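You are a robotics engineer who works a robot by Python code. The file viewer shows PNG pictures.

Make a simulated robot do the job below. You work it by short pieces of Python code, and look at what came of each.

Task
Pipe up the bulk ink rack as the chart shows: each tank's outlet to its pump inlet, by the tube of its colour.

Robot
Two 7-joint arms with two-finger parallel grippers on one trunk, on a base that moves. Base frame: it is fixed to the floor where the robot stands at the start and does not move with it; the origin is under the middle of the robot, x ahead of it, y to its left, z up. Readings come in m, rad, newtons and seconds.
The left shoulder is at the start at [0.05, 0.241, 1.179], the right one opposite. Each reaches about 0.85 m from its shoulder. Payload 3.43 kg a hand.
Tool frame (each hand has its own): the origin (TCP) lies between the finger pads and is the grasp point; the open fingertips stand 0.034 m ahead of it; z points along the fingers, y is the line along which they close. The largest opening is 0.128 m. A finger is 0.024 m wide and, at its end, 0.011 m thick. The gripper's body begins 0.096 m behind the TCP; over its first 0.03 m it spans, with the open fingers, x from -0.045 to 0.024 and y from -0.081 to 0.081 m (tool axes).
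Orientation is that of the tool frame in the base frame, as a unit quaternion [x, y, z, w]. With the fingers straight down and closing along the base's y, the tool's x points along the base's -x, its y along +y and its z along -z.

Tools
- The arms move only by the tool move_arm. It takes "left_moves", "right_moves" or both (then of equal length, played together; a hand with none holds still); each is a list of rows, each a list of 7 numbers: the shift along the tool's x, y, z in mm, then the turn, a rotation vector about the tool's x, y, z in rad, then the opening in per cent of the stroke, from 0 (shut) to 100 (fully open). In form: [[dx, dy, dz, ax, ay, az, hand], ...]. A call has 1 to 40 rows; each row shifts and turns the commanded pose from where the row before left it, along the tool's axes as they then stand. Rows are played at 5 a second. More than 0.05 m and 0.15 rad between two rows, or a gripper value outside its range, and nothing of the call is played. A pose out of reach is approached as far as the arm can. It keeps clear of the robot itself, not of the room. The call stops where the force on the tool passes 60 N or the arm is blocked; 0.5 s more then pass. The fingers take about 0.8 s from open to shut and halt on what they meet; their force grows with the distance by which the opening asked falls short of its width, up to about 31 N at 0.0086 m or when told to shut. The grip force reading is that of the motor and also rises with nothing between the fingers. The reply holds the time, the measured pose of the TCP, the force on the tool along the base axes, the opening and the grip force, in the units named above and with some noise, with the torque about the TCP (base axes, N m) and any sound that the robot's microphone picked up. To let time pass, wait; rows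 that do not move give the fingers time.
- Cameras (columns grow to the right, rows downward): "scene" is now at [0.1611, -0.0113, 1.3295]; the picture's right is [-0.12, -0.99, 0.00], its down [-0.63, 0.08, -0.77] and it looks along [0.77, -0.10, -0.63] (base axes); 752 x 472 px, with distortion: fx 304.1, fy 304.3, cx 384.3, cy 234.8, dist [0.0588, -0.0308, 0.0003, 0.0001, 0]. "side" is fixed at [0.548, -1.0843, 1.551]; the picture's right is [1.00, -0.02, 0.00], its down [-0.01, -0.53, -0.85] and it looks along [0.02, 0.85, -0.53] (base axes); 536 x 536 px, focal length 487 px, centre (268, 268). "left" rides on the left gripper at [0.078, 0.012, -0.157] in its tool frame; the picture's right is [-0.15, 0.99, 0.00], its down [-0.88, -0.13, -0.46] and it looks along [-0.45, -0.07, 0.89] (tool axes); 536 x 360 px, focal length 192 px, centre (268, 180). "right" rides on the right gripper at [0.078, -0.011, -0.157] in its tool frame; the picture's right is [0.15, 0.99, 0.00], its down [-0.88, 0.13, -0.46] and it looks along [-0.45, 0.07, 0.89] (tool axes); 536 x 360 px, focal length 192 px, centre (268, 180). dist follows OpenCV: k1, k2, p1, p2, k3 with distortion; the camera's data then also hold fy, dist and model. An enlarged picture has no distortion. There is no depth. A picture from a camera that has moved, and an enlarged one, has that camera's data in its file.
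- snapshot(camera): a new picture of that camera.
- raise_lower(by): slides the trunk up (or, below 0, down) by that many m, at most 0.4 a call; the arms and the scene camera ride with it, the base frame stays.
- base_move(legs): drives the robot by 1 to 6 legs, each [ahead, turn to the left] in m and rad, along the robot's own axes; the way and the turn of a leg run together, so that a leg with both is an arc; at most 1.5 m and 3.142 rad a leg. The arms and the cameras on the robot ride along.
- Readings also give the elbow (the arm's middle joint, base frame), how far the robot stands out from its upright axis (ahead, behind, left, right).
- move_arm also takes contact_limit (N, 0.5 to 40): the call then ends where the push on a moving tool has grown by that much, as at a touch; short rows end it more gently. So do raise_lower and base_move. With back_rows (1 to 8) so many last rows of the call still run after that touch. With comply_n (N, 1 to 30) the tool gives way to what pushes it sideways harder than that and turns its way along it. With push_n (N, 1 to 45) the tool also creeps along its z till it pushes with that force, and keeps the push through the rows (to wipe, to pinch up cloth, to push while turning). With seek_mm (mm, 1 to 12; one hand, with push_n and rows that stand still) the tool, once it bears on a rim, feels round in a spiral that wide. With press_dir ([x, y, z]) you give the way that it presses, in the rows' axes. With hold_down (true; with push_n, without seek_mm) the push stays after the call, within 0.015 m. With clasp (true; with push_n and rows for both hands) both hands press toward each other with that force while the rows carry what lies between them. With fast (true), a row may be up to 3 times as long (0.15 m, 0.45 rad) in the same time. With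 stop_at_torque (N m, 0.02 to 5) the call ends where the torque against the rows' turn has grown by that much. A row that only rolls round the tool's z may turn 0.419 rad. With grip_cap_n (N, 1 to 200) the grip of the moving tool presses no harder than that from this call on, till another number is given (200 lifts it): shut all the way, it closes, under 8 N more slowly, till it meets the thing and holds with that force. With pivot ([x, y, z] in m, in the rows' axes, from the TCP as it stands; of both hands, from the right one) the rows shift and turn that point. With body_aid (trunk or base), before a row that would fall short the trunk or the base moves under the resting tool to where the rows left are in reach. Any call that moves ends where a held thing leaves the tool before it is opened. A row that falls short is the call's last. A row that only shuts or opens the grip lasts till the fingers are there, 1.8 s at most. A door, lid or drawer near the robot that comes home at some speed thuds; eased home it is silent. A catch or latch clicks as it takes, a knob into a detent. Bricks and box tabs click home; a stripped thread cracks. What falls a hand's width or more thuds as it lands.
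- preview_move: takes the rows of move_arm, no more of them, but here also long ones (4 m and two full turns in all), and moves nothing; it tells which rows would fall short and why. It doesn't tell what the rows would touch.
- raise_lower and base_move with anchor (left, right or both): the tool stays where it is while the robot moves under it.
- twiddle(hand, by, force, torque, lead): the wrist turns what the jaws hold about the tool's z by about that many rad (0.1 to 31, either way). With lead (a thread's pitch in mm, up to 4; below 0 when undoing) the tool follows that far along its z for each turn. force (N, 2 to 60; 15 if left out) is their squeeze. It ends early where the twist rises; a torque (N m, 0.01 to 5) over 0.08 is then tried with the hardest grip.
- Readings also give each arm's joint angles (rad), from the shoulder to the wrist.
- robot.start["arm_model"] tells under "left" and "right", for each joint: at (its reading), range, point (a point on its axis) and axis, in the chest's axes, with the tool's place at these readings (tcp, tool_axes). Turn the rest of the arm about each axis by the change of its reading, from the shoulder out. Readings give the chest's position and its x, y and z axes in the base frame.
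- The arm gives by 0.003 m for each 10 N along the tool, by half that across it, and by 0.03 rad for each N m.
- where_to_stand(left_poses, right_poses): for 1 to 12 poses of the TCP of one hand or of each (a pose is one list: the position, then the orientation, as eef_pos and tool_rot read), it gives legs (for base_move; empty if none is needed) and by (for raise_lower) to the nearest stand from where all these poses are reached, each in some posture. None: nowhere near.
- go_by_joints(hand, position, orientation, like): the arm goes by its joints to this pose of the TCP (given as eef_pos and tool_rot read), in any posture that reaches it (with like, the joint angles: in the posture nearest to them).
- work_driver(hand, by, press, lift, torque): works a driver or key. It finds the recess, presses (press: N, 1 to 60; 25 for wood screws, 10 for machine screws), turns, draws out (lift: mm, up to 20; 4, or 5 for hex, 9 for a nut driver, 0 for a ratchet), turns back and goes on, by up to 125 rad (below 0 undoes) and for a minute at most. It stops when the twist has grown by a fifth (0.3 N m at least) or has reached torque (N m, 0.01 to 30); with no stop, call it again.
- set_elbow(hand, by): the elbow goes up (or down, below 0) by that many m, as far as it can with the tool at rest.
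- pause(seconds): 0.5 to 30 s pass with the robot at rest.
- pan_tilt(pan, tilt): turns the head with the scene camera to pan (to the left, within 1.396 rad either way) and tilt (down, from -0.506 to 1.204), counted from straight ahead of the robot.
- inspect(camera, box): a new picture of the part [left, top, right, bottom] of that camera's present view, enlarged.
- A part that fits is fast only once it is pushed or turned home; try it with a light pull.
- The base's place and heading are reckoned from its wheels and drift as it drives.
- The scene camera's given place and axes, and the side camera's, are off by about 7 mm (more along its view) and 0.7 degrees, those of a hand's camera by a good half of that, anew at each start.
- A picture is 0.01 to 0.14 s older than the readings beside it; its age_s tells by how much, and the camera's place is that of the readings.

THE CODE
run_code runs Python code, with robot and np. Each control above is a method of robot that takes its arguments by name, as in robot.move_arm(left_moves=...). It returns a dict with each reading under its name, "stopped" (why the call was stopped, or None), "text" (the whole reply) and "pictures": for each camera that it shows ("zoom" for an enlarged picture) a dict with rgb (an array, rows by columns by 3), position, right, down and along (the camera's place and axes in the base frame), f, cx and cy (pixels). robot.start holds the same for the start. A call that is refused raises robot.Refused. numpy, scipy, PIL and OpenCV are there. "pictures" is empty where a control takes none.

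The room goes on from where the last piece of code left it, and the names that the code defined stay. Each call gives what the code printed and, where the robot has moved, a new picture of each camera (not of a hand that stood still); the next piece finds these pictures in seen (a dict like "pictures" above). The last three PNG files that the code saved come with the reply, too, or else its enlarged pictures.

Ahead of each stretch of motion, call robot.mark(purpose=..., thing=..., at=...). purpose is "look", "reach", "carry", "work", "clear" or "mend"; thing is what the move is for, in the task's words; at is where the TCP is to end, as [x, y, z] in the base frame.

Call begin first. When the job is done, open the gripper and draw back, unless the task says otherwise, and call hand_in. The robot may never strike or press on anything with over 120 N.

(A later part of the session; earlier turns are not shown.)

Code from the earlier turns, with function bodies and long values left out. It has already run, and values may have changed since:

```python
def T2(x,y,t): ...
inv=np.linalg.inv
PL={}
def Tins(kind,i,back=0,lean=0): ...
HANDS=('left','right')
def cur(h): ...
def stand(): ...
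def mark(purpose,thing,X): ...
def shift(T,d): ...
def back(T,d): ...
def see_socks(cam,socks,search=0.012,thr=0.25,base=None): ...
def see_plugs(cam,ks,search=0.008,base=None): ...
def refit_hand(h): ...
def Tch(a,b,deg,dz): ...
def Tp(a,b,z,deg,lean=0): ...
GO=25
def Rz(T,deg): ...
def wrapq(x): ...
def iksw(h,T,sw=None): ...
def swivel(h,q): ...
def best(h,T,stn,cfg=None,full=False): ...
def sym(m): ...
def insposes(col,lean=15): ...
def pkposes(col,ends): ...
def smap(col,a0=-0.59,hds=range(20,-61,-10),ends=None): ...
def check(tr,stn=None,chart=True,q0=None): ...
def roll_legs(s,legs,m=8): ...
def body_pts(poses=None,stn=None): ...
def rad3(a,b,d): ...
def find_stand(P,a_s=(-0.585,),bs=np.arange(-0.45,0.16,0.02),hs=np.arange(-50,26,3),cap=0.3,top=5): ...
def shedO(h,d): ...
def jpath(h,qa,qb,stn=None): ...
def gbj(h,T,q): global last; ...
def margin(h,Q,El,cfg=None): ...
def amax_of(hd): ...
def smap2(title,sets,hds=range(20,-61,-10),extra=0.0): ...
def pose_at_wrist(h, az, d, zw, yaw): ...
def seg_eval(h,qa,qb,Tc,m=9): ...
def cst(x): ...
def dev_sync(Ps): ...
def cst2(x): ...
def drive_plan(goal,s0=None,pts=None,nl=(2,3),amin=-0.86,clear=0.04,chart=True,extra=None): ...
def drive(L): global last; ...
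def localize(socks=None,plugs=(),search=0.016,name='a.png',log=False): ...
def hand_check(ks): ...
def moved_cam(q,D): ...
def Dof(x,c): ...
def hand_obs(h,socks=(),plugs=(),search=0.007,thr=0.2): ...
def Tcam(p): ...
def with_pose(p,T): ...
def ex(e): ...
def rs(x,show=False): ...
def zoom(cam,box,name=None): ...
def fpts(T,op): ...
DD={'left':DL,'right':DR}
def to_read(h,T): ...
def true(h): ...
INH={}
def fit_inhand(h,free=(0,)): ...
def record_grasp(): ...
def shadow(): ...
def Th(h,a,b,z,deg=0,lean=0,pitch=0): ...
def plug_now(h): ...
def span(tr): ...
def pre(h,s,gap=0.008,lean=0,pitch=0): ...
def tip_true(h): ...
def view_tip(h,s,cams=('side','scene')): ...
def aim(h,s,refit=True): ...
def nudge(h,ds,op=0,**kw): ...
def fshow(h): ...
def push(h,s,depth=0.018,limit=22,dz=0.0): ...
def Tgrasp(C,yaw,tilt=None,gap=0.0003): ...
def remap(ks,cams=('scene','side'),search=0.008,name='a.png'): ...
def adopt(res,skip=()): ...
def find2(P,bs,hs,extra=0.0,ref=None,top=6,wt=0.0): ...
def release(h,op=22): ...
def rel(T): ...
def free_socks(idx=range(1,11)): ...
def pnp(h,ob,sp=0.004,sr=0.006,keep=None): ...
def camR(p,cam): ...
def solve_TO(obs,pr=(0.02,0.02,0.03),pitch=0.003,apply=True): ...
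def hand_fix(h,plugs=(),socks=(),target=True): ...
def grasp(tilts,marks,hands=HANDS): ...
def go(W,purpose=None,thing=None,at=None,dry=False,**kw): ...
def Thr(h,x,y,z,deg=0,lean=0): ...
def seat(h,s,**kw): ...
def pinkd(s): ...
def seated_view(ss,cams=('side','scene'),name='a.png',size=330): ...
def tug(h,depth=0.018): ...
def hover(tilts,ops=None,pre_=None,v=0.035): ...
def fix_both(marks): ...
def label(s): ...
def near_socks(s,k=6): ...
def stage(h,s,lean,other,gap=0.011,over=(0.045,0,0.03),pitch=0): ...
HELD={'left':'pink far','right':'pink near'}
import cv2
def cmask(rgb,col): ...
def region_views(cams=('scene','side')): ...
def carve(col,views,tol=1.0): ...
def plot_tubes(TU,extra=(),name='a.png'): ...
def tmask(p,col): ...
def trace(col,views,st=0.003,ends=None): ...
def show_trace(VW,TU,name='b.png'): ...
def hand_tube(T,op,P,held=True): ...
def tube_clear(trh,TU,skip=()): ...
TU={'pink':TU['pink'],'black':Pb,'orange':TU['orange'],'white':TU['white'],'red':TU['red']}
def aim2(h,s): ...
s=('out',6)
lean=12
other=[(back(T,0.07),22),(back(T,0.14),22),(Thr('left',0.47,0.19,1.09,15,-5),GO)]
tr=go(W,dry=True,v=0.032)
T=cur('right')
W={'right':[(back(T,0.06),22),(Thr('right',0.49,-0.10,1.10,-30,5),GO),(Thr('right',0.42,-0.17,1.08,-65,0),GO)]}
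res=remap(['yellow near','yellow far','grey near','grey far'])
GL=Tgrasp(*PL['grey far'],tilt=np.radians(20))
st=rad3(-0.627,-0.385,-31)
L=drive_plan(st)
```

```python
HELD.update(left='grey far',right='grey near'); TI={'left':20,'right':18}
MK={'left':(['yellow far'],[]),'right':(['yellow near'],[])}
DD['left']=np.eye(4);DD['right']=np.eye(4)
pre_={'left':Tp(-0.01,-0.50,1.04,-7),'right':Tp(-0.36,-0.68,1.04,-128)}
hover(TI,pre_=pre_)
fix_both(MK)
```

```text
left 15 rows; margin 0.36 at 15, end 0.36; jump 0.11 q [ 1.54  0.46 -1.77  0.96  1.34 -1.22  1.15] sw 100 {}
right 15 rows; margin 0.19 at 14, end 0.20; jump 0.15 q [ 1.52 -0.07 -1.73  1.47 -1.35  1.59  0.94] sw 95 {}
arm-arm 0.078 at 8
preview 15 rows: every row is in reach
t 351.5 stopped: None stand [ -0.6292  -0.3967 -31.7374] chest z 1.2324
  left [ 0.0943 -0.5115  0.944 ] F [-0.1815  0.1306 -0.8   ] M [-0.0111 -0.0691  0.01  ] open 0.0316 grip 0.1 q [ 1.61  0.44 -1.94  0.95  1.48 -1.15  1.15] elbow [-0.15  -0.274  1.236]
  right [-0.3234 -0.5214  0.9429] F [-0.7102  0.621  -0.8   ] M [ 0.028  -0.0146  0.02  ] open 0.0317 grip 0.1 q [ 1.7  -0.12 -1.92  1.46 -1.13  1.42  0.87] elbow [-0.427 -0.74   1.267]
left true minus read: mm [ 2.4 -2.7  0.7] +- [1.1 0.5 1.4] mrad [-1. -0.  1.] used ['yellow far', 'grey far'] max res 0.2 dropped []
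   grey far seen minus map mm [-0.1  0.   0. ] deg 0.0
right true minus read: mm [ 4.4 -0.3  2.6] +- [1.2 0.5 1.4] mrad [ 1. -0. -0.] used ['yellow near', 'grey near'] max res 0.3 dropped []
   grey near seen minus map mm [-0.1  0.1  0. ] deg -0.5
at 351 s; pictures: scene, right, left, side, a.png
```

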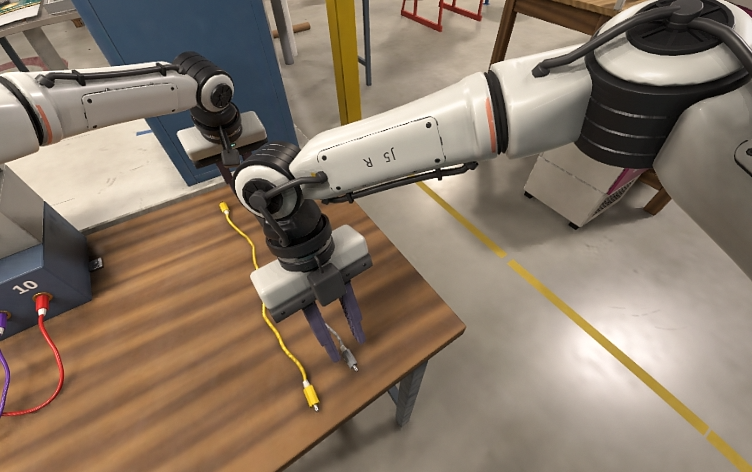

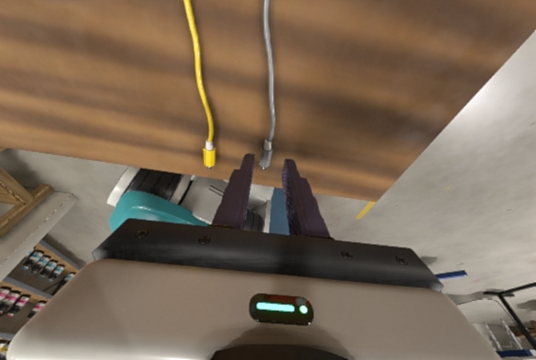

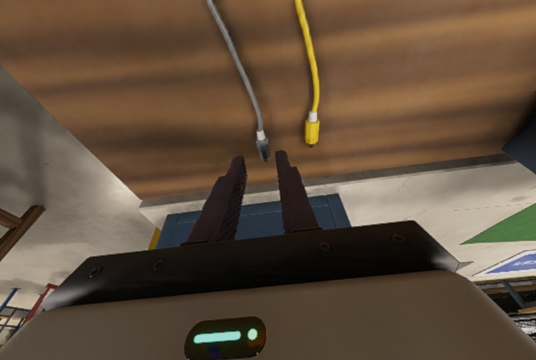

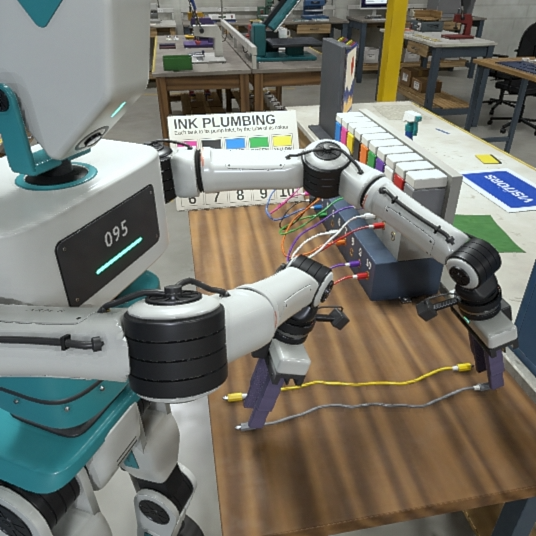

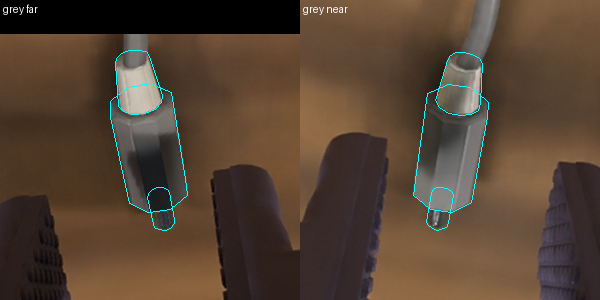

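```python
grasp(TI,MK)
```

```text
plug seen minus map [ 2.6 -0.3  0. ]
   left wanted minus true mm [ 5.2 -1.  -0.5]
   plug seen minus map [-1.1  1.2  0. ]
   right wanted minus true mm [-0.8 -0.8 -3. ]
left in hand: along -0.2 side 0.0 up 0.0 mm, yaw 0.0 pitch 0.0 deg C [-3.2  0.  34.1]
   left opening 0.0128 grip 31.6 F [-1.0, 0.9, 4.5] INH [-3.2  0.  34.2] front margin mm 4.8
right in hand: along -1.1 side 0.0 up 0.0 mm, yaw 0.0 pitch 0.0 deg C [-4.1  0.  35. ]
   right opening 0.013 grip 30.9 F [1.4, -3.5, 11.0] INH [-4.4  0.  35.8] front margin mm 6.3
at 354 s; pictures: scene, right, left, side, a.png
```

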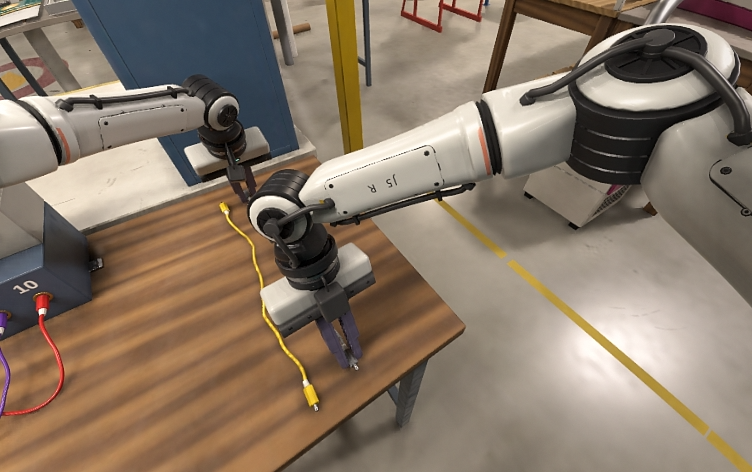

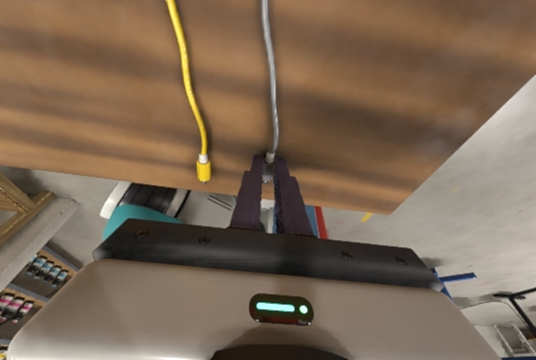

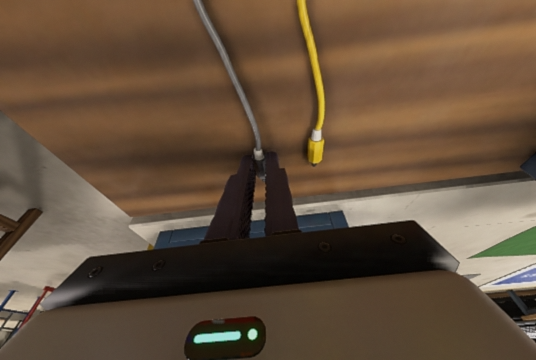

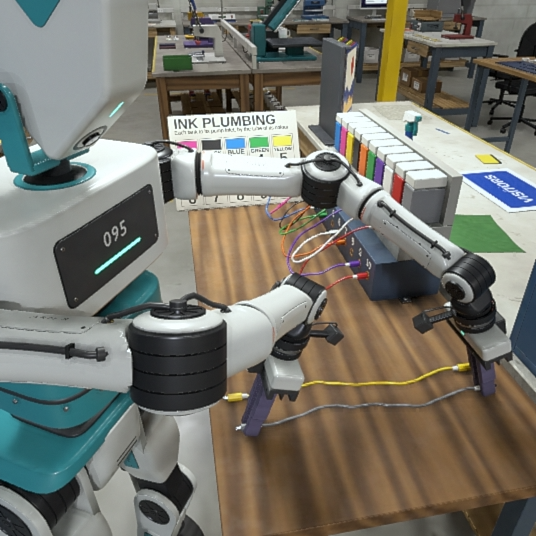

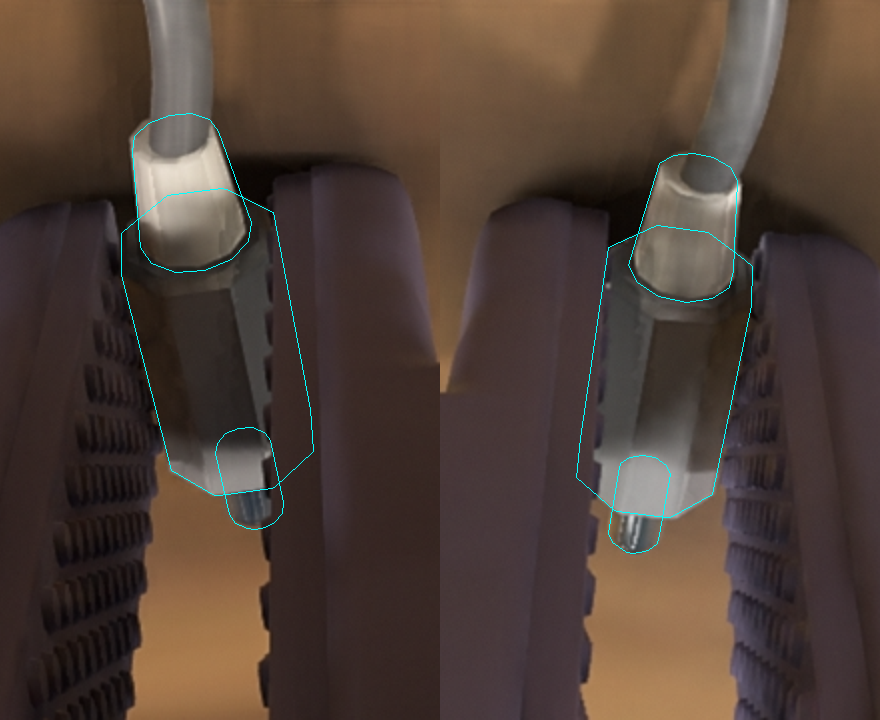

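```python
for k in ('grey far','grey near'): PL.pop(k)
INH['right']=(np.array([-0.0030,0,0.0324]),INH['right'][1]); INH['left']=(np.array([-0.0026,0,0.0327]),INH['left'][1])
W={'left':[(shift(cur('left'),[-0.012,0,0.05]),0),(Th('left',0.05,-0.52,1.01,-5),0),(Th('left',-0.04,-0.52,1.06,-16),0),(Thr('left',0.46,0.14,1.09,-3,-8),0)],
   'right':[(shift(cur('right'),[0.004,-0.01,0.05]),0),(Th('right',-0.33,-0.625,1.0,-135),0),(Th('right',-0.31,-0.715,1.05,-88),0),(Thr('right',0.45,-0.09,1.09,-10,8),0)]}
go(W,'carry','grey tube')
for g in [(-0.596,-0.29,14),(-0.592,-0.27,12),(-0.588,-0.25,10)]: L=drive_plan(rad3(*g))
```

```text
left 23 rows; margin 0.33 at 0, end 0.41; jump 0.09 q [ 2.24  0.79 -1.98  2.09  1.74 -1.17  1.22] sw 110 {}
right 23 rows; margin 0.20 at 0, end 0.47; jump 0.14 q [ 2.13  0.59 -1.82  2.03 -1.44  1.31 -1.53] sw 110 {}
arm-arm 0.070 at 6
boot to boot max 0.401 at 0, end 0.227
preview 23 rows: every row is in reach
t 359.1 stopped: None stand [ -0.6292  -0.3967 -31.7374] chest z 1.2318
  left [-0.1729 -0.5074  1.1154] F [ 0.9363  0.1529 -0.5   ] M [ 0.    0.   -0.01] open 0.0128 grip 30.9 q [ 2.04  0.84 -1.75  2.1   1.65 -1.31  1.25] elbow [-0.173 -0.136  1.328]
  right [-0.3056 -0.7017  1.1156] F [0.4267 0.1338 0.    ] M [-0.0051  0.0312  0.01  ] open 0.013 grip 31.0 q [ 1.96  0.62 -1.63  2.04 -1.53  1.44 -1.52] elbow [-0.589 -0.896  1.328]
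legs [[-0.171, 0.185], [0.011, 0.485], [0.179, 0.128]] cost 4.6 clear 0.187 a -0.78 -0.596 b -0.4 -0.29 hd [-32.  14.]
legs [[-0.201, 0.142], [0.012, 0.546], [0.206, 0.076]] cost 4.9 clear 0.182 a -0.81 -0.592 b -0.4 -0.27 hd [-32.  12.]
legs [[-0.229, 0.096], [0.013, 0.609], [0.232, 0.024]] cost 5.2 clear 0.178 a -0.83 -0.588 b -0.4 -0.25 hd [-32.  10.]
at 359 s; pictures: scene, right, left, side
```

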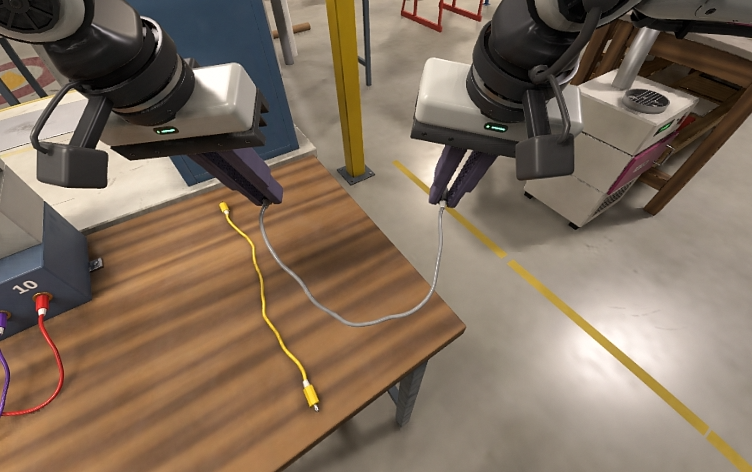

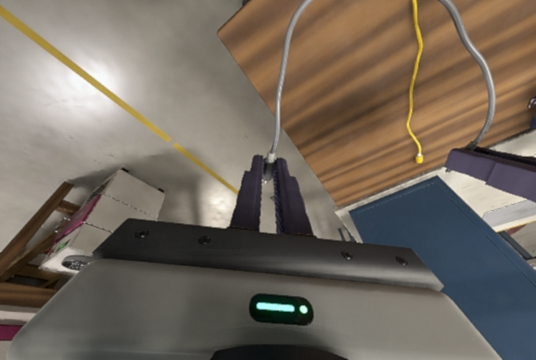

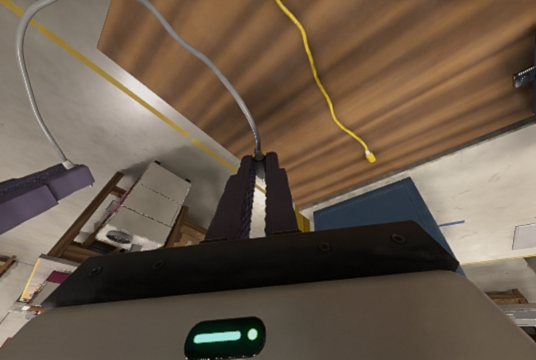

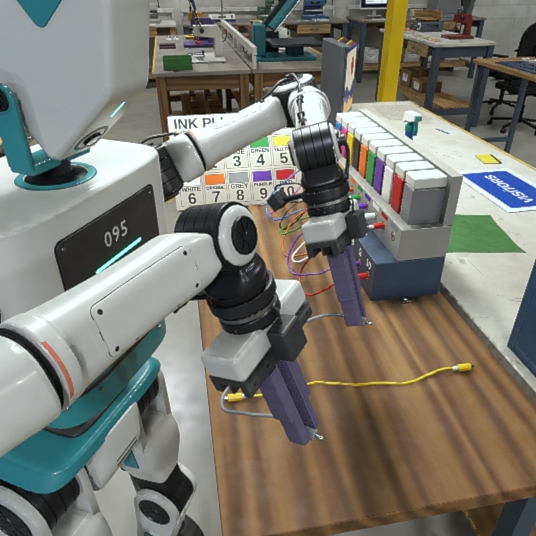

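```python
g=rad3(-0.597,-0.285,14); L=drive_plan(g)
mark('carry','grey tube',(T2(*g)@inv(T2(*stand()))@cur('left'))[:3,3])
drive(L)
ob=localize(free_socks(range(1,11)),list(PL.keys()),search=0.02,name='c.png')
for h in HANDS:
    ob,_=hand_obs(h,free_socks(range(3,11))); DD[h]=pnp(h,ob) if len(ob)>=2 else np.eye(4)
_cm0=cmask
def cmask(rgb,col):
    if col!='purple': return _cm0(rgb,col)
    h=cv2.cvtColor(cv2.GaussianBlur(rgb,(0,0),0.8),cv2.COLOR_RGB2HSV).astype(int); return (h[...,0]>122)&(h[...,0]<150)&(h[...,1]>112)&(h[...,2]>88)
VW=region_views(('scene','side','right','left')); TU={c:trace2(c,VW) for c in ('orange','green','white','purple','red')}
show_trace(VW,TU); plot_tubes(TU)
print(plug_now('left').round(3),plug_now('right').round(3))
```

```text
legs [[-0.178, 0.176], [0.01, 0.498], [0.184, 0.124]] cost 4.7 clear 0.187 a -0.79 -0.597 b -0.4 -0.29 hd [-32.  14.]
t 363.6 stopped: None stand [-0.6071 -0.278  14.3286] chest z 1.2323
  left [-0.208  -0.0306  1.1176] F [-0.3121 -0.051   0.3   ] M [-0.0115 -0.0083  0.01  ] open 0.0128 grip 30.7 
  right [-0.1603 -0.2612  1.1167] F [-0.5223 -0.7261 -0.5   ] M [ 0.0067 -0.0213  0.02  ] open 0.013 grip 30.9 
rack shift mm [-4.7 10.3] deg 0.64 pitch 0.0010 n 4 max res 0.4 dropped []
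stand [-0.6055 -0.2816 13.6928]
left true minus read: mm [ 1.6  1.2 -2.2] +- [1.2 1.8 1.4] mrad [-1.  1.  2.] used ['in5', 'out10'] max res 0.1 dropped []
right true minus read: mm [ 1.6 -0.7 -0.9] +- [2.2 1.1 2.5] mrad [-2. -0. -2.] used ['in5', 'in8', 'out3'] max res 0.1 dropped []
orange length 0.414 a min -0.155 z min 0.885
green length 0.411 a min -0.158 z min 0.921
white length 0.408 a min -0.147 z min 0.911
purple length 0.412 a min -0.168 z min 0.904
red length 0.408 a min -0.150 z min 0.881
[-0.189 -0.04   1.088] [-0.146 -0.265  1.087]
at 364 s; pictures: scene, right, left, side, c.png, b.png, a.png
```

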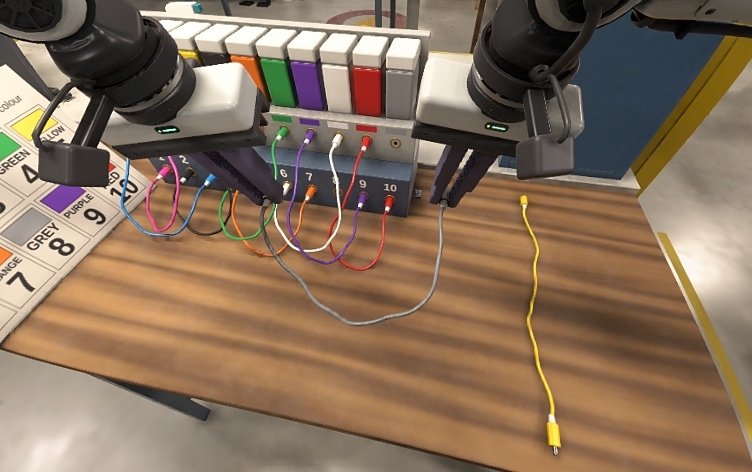

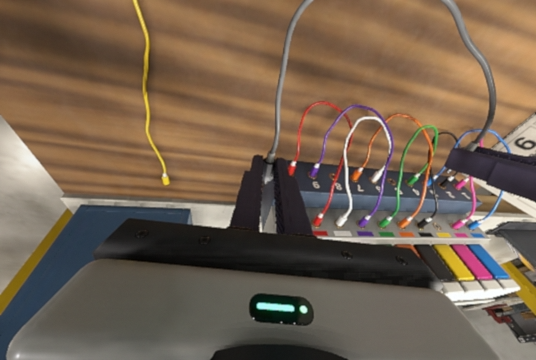

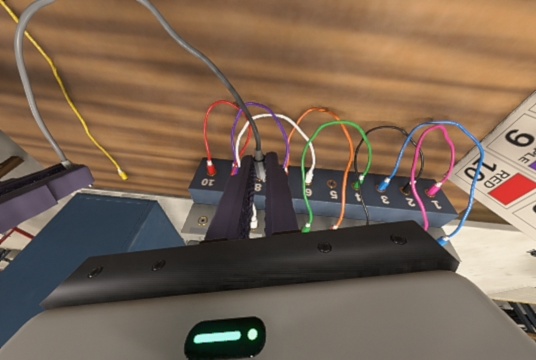

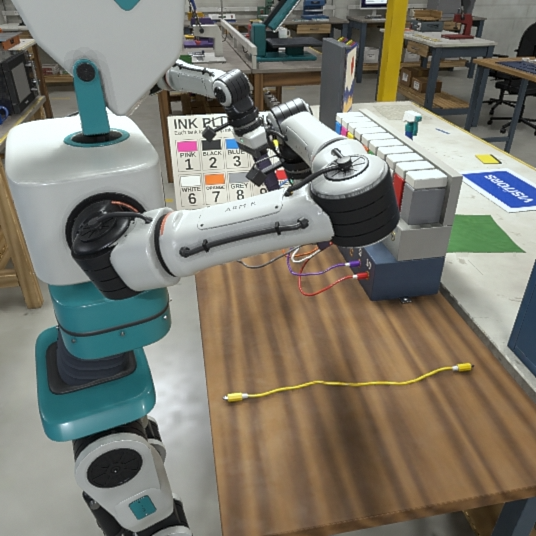

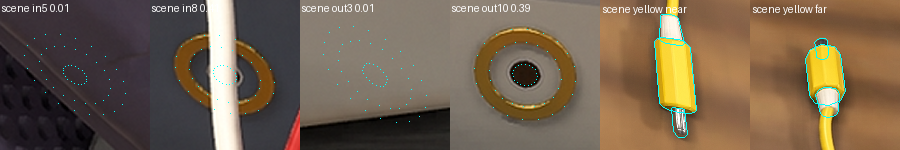

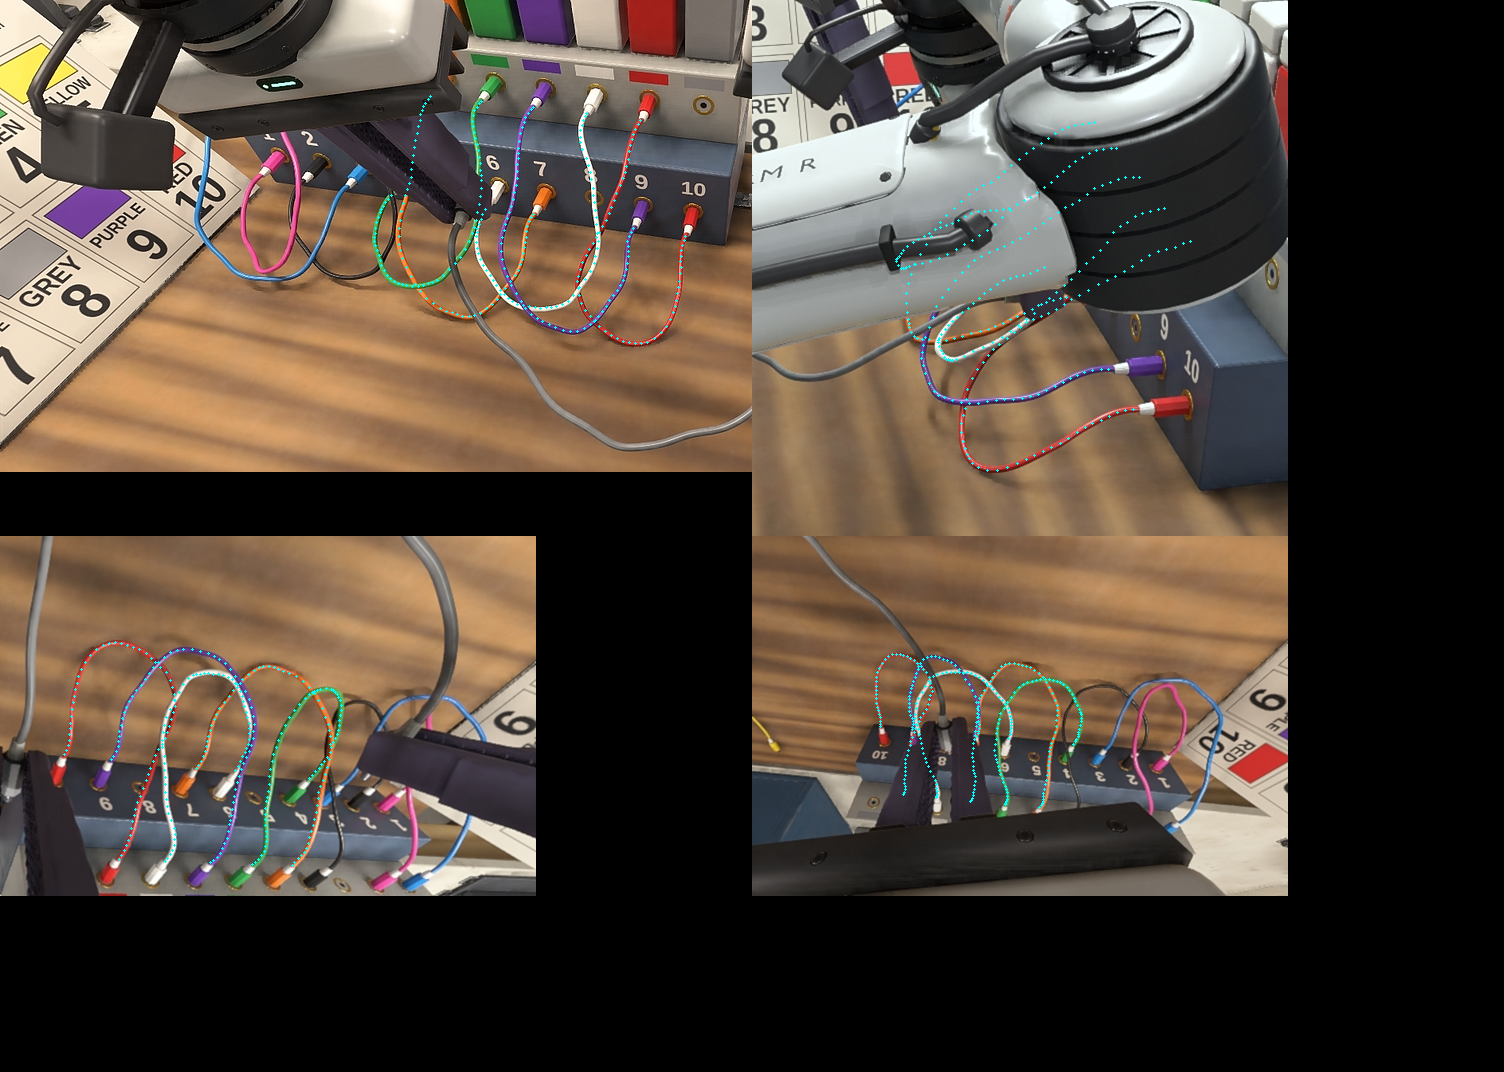

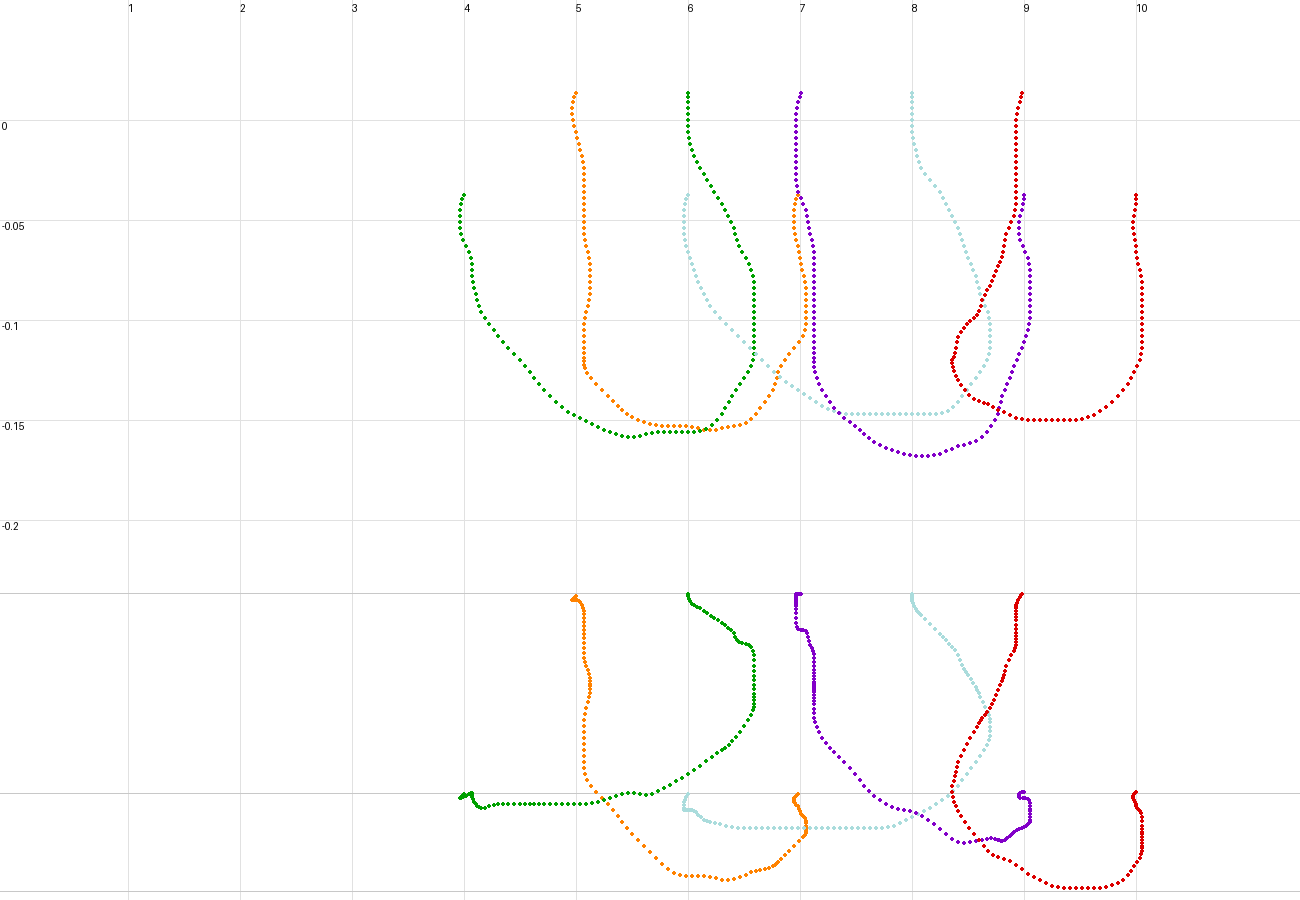

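```python
s=('in',8)
for lean in (-3,-6,-9,-12,-15):
    print(lean,[tube_clear([(pre('left',s,g,lean),o)],TU) for g,o in((0.011,0),(-0.01,0),(-0.01,18))],round(best('left',pre('left',s,-0.01,lean),stand()),2))
lean=-10
W={'left':[(Th('left',-0.11,-0.04,1.04,2,-9),0),(shift(pre('left',s,0.036,lean),[0,0.007,0.045]),0),(pre('left',s,0.011,lean),0)],
   'right':[(Th('right',-0.13,-0.262,1.08,2,9),0),(Th('right',-0.11,-0.255,1.072,1,10),0),(Th('right',-0.10,-0.25,1.065,0,10),0)]}
tr=go(W,dry=True,v=0.032); tc=tube_clear(tr['left'],TU); print(tc)
```

```text
-3 [{'white': (-2, 0), 'purple': (19, 0), 'red': (21, 0)}, {'white': (-8, 0), 'purple': (19, 0), 'red': (25, 0)}, {'white': (-12, 0), 'purple': (14, 0), 'red': (20, 0)}] 0.6
-6 [{'white': (2, 0), 'purple': (15, 0), 'red': (24, 0)}, {'green': (28, 0), 'white': (-5, 0), 'purple': (15, 0), 'red': (28, 0)}, {'green': (28, 0), 'white': (-9, 0), 'purple': (10, 0), 'red': (23, 0)}] 0.6
-9 [{'green': (30, 0), 'white': (5, 0), 'purple': (11, 0), 'red': (26, 0)}, {'green': (23, 0), 'white': (-3, 0), 'purple': (11, 0)}, {'green': (23, 0), 'white': (-6, 0), 'purple': (6, 0), 'red': (27, 0)}] 0.59
-12 [{'green': (25, 0), 'white': (8, 0), 'purple': (6, 0), 'red': (29, 0)}, {'green': (17, 0), 'white': (0, 0), 'purple': (6, 0)}, {'orange': (30, 0), 'green': (17, 0), 'white': (-3, 0), 'purple': (1, 0), 'red': (30, 0)}] 0.59
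-15 [{'green': (21, 0), 'white': (12, 0), 'purple': (2, 0)}, {'green': (13, 0), 'white': (3, 0), 'purple': (2, 0)}, {'orange': (29, 0), 'green': (13, 0), 'white': (-1, 0), 'purple': (-3, 0)}] 0.59
left 10 rows; margin 0.40 at 0, end 0.69; jump 0.11 q [ 1.6   0.51 -1.79  1.43  1.52 -0.99  0.75] sw 100 {'base': (0.029, 10, 154)}
right 10 rows; margin 0.46 at 0, end 0.60; jump 0.02 q [ 1.89  0.57 -1.68  1.9  -1.61  1.38 -1.53] sw 100 {}
arm-arm 0.127 at 0
boot to boot max 0.246 at 10, end 0.246
preview 10 rows: every row is in reach
{'green': (28, 10), 'white': (6, 10), 'purple': (9, 10), 'red': (27, 10)}
at 364 s; pictures: scene, side
```

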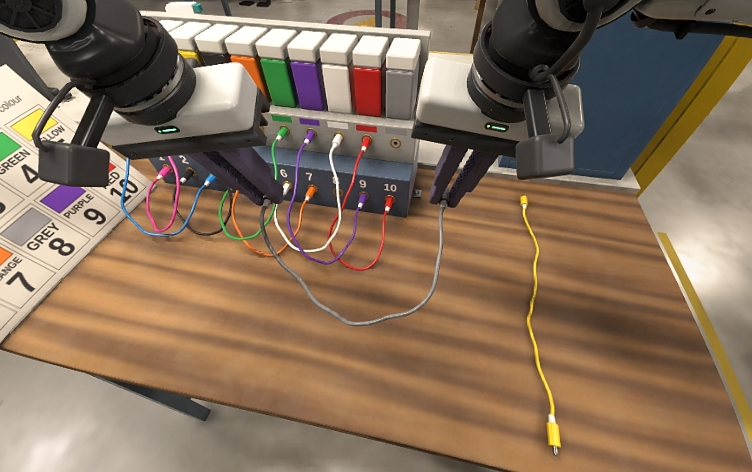

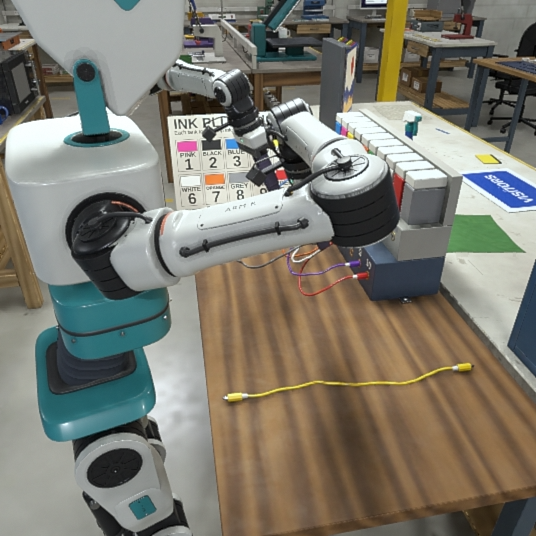

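```python
lean=-13
W['left']=[(Th('left',-0.11,-0.04,1.04,2,-11),0),(shift(pre('left',s,0.036,lean),[0,0.008,0.045]),0),(pre('left',s,0.011,lean),0)]
tr=go(W,dry=True,v=0.032); tc=tube_clear(tr['left'],TU); print(tc); assert min(v[0] for v in tc.values())>0
go(W,'carry','grey tube plug to inlet 8',v=0.032); aim2('left',s)
```

```text
left 10 rows; margin 0.40 at 0, end 0.68; jump 0.11 q [ 1.59  0.53 -1.79  1.42  1.58 -0.95  0.71] sw 100 {'base': (0.029, 10, 154)}
right 10 rows; margin 0.46 at 0, end 0.60; jump 0.02 q [ 1.89  0.57 -1.68  1.9  -1.61  1.38 -1.53] sw 100 {}
arm-arm 0.127 at 0
boot to boot max 0.246 at 10, end 0.246
preview 10 rows: every row is in reach
{'green': (23, 10), 'white': (10, 10), 'purple': (5, 10), 'red': (28, 7)}
left 10 rows; margin 0.40 at 0, end 0.68; jump 0.11 q [ 1.59  0.53 -1.79  1.42  1.58 -0.95  0.71] sw 100 {'base': (0.029, 10, 154)}
right 10 rows; margin 0.46 at 0, end 0.60; jump 0.02 q [ 1.89  0.57 -1.68  1.9  -1.61  1.38 -1.53] sw 100 {}
arm-arm 0.127 at 0
boot to boot max 0.246 at 10, end 0.246
preview 10 rows: every row is in reach
t 366.2 stopped: None stand [-0.6052 -0.2816 13.6928] chest z 1.2323
  left [-0.0479 -0.0497  0.9596] F [ 0.4246 -0.4793  0.9   ] M [-0.0279  0.015  -0.01  ] open 0.0128 grip 31.9 q [ 1.6   0.52 -1.81  1.42  1.58 -0.95  0.72] elbow [-0.371  0.164  1.238]
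  right [-0.1111 -0.254   1.0958] F [ 0.1361  0.7883 -0.5   ] M [-0.0065  0.0214  0.01  ] open 0.013 grip 30.7 q [ 1.88  0.57 -1.66  1.89 -1.61  1.39 -1.54] elbow [-0.212 -0.593  1.317]
left true minus read: mm [ 3.1 -0.2 -2.1] +- [0.5 0.3 0.4] mrad [-1.  0. -0.] used ['in5', 'in8'] max res 0.2 dropped []
left tip minus socket mm [-8.3 -0.3 -0. ]
at 366 s; pictures: scene, right, left, side, a.png
```

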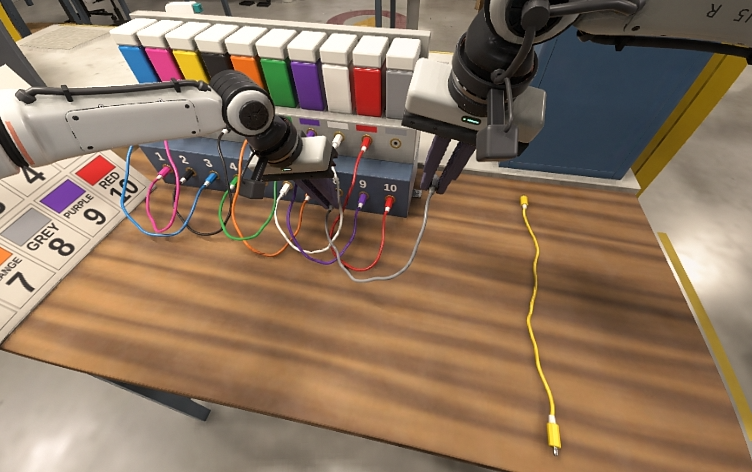

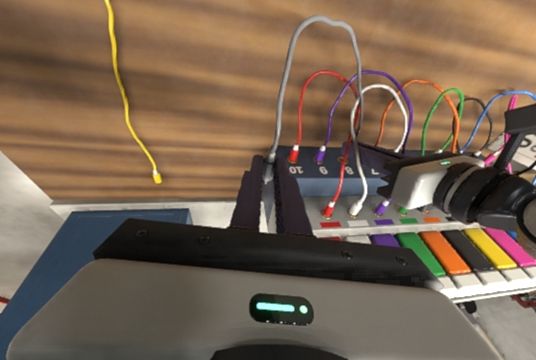

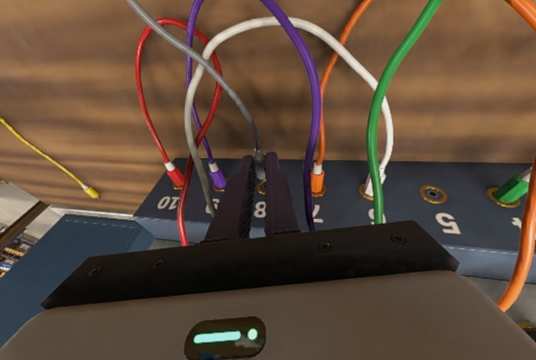

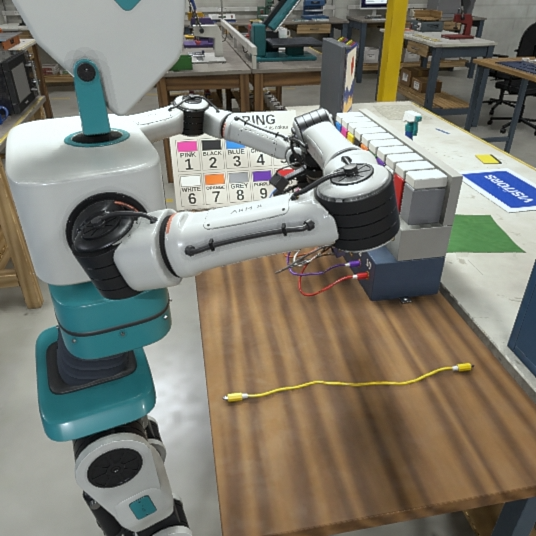

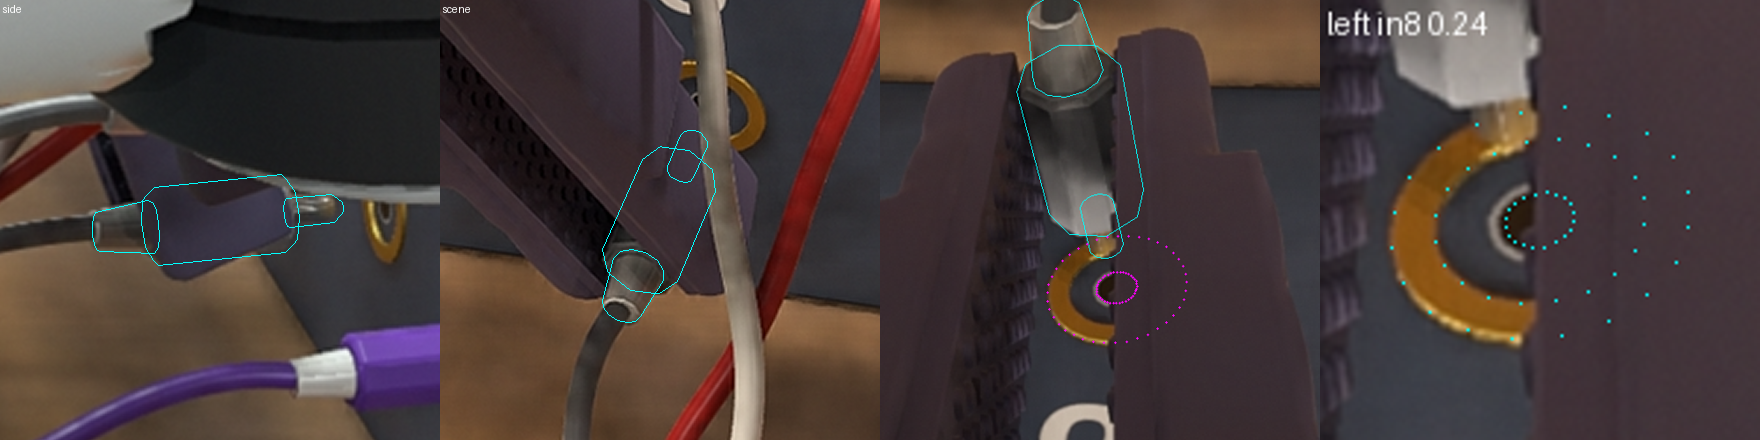

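```python
release.__defaults__=(19,)
seat('left',('in',8),depth=0.0185)
T=cur('left'); s=('out',10); lean=10
other=[(back(T,0.07),19),(back(T,0.14),19),(Thr('left',0.47,0.17,1.09,15,-5),GO)]
W={'right':[(Th('right',-0.085,-0.24,1.062,0,10),0),(shift(pre('right',s,0.06,lean),[0,-0.03,0.02]),0),(pre('right',s,0.011,lean),0)],'left':other}
tr=go(W,dry=True,v=0.032); print(tube_clear(tr['left'],TU),tube_clear(tr['right'],TU))
go(W,'carry','grey tube plug to its tank outlet',v=0.032); aim2('right',s)
```

```text
t 368.4 None F [-16.   -1.4   3.4] tip [12.3  0.2 -1.3] heard: snap
t 369.1 None F [ 5.  -2.1 -2.4] tip [11.4 -0.6 -1.7] heard: None
right 12 rows; margin 0.50 at 12, end 0.50; jump 0.13 q [ 1.75  0.23 -1.71  1.21 -1.62  1.28 -1.87] sw 100 {'upper': (0.029, 12, 154), 'tanks': (0.04, 12, 154)}
left 12 rows; margin 0.43 at 12, end 0.43; jump 0.20 q [ 2.02  0.8  -1.72  2.07  1.59 -1.48  1.55] sw 100 {'base': (0.012, 0, 158)}
arm-arm 0.094 at 7
preview 12 rows: every row is in reach
{'orange': (29, 0), 'green': (18, 0), 'white': (-3, 0), 'purple': (-1, 0), 'red': (29, 0)} {}
right 12 rows; margin 0.50 at 12, end 0.50; jump 0.13 q [ 1.75  0.23 -1.71  1.21 -1.62  1.28 -1.87] sw 100 {'upper': (0.029, 12, 154), 'tanks': (0.04, 12, 154)}
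left 12 rows; margin 0.43 at 12, end 0.43; jump 0.20 q [ 2.02  0.8  -1.72  2.07  1.59 -1.48  1.55] sw 100 {'base': (0.012, 0, 158)}
arm-arm 0.094 at 7
preview 12 rows: every row is in reach
t 373.8 stopped: None stand [-0.6066 -0.2833 13.8647] chest z 1.2322
  left [-0.2025 -0.0096  1.1195] F [ 0.2446 -0.3467 -0.5   ] M [-0.036   0.0265  0.02  ] open 0.0321 grip 0.0 q [ 2.08  0.79 -1.78  2.07  1.61 -1.44  1.55] elbow [-0.463  0.21   1.34 ]
  right [ 0.0013 -0.1745  1.058 ] F [-0.2141 -0.0645  0.3   ] M [ 0.0591 -0.0102  0.    ] open 0.013 grip 31.6 q [ 1.74  0.24 -1.69  1.23 -1.63  1.29 -1.86] elbow [-0.193 -0.489  1.284]
right true minus read: mm [ 0.7 -0.3  0.8] +- [1.6 0.4 1.4] mrad [-0. -0. -0.] used ['out10'] max res 0.0 dropped []
right tip minus socket mm [-12.4  -1.7   0.9]
at 374 s; pictures: scene, right, left, side, a.png
```

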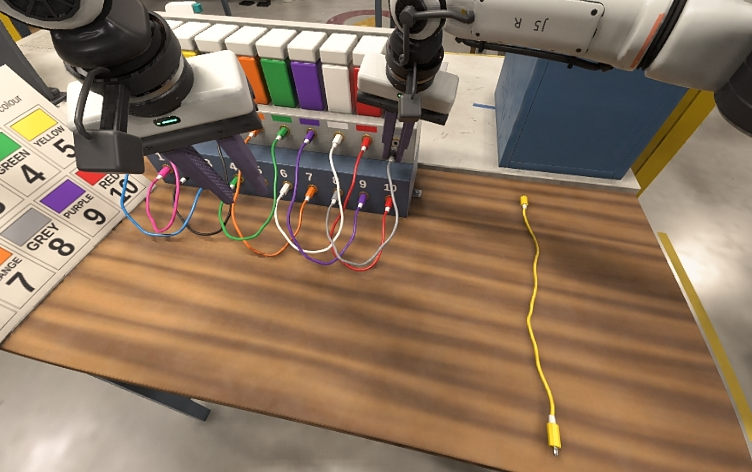

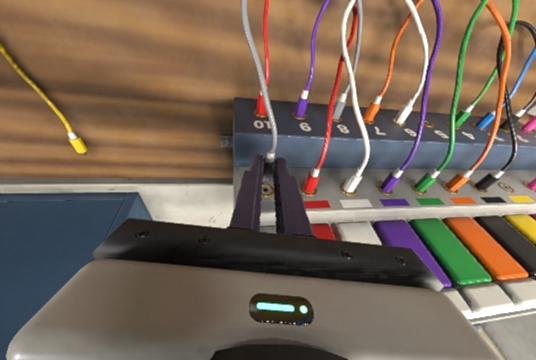

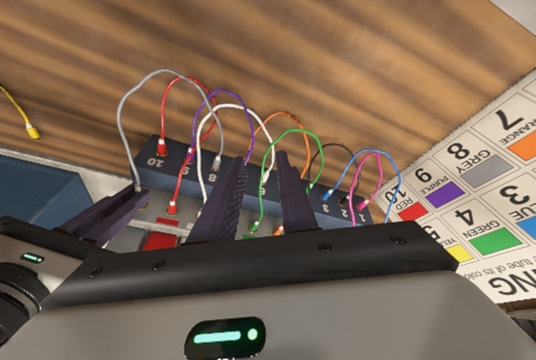

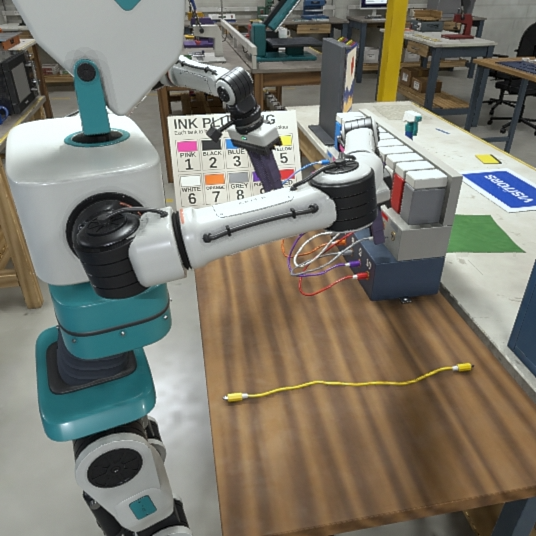

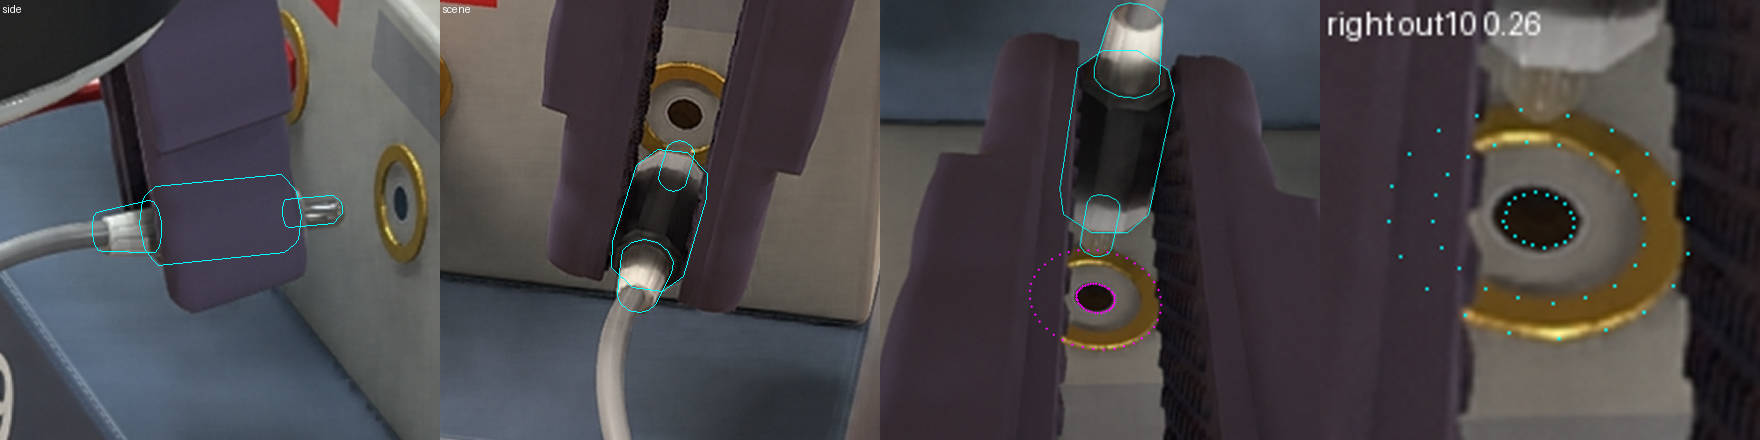

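```python
seat('right',('out',10),depth=0.0185)
seated_view([('out',10),('in',8),('in',9),('in',10),('out',9)])
```

```text
t 376.2 None F [-18.7  -7.    4.5] tip [ 8.  -0.7  0.4] heard: snap
t 376.9 None F [ 3.9 -1.7  2.7] tip [10.2 -0.1  0.9] heard: None
at 378 s; pictures: scene, right, side, a.png
```

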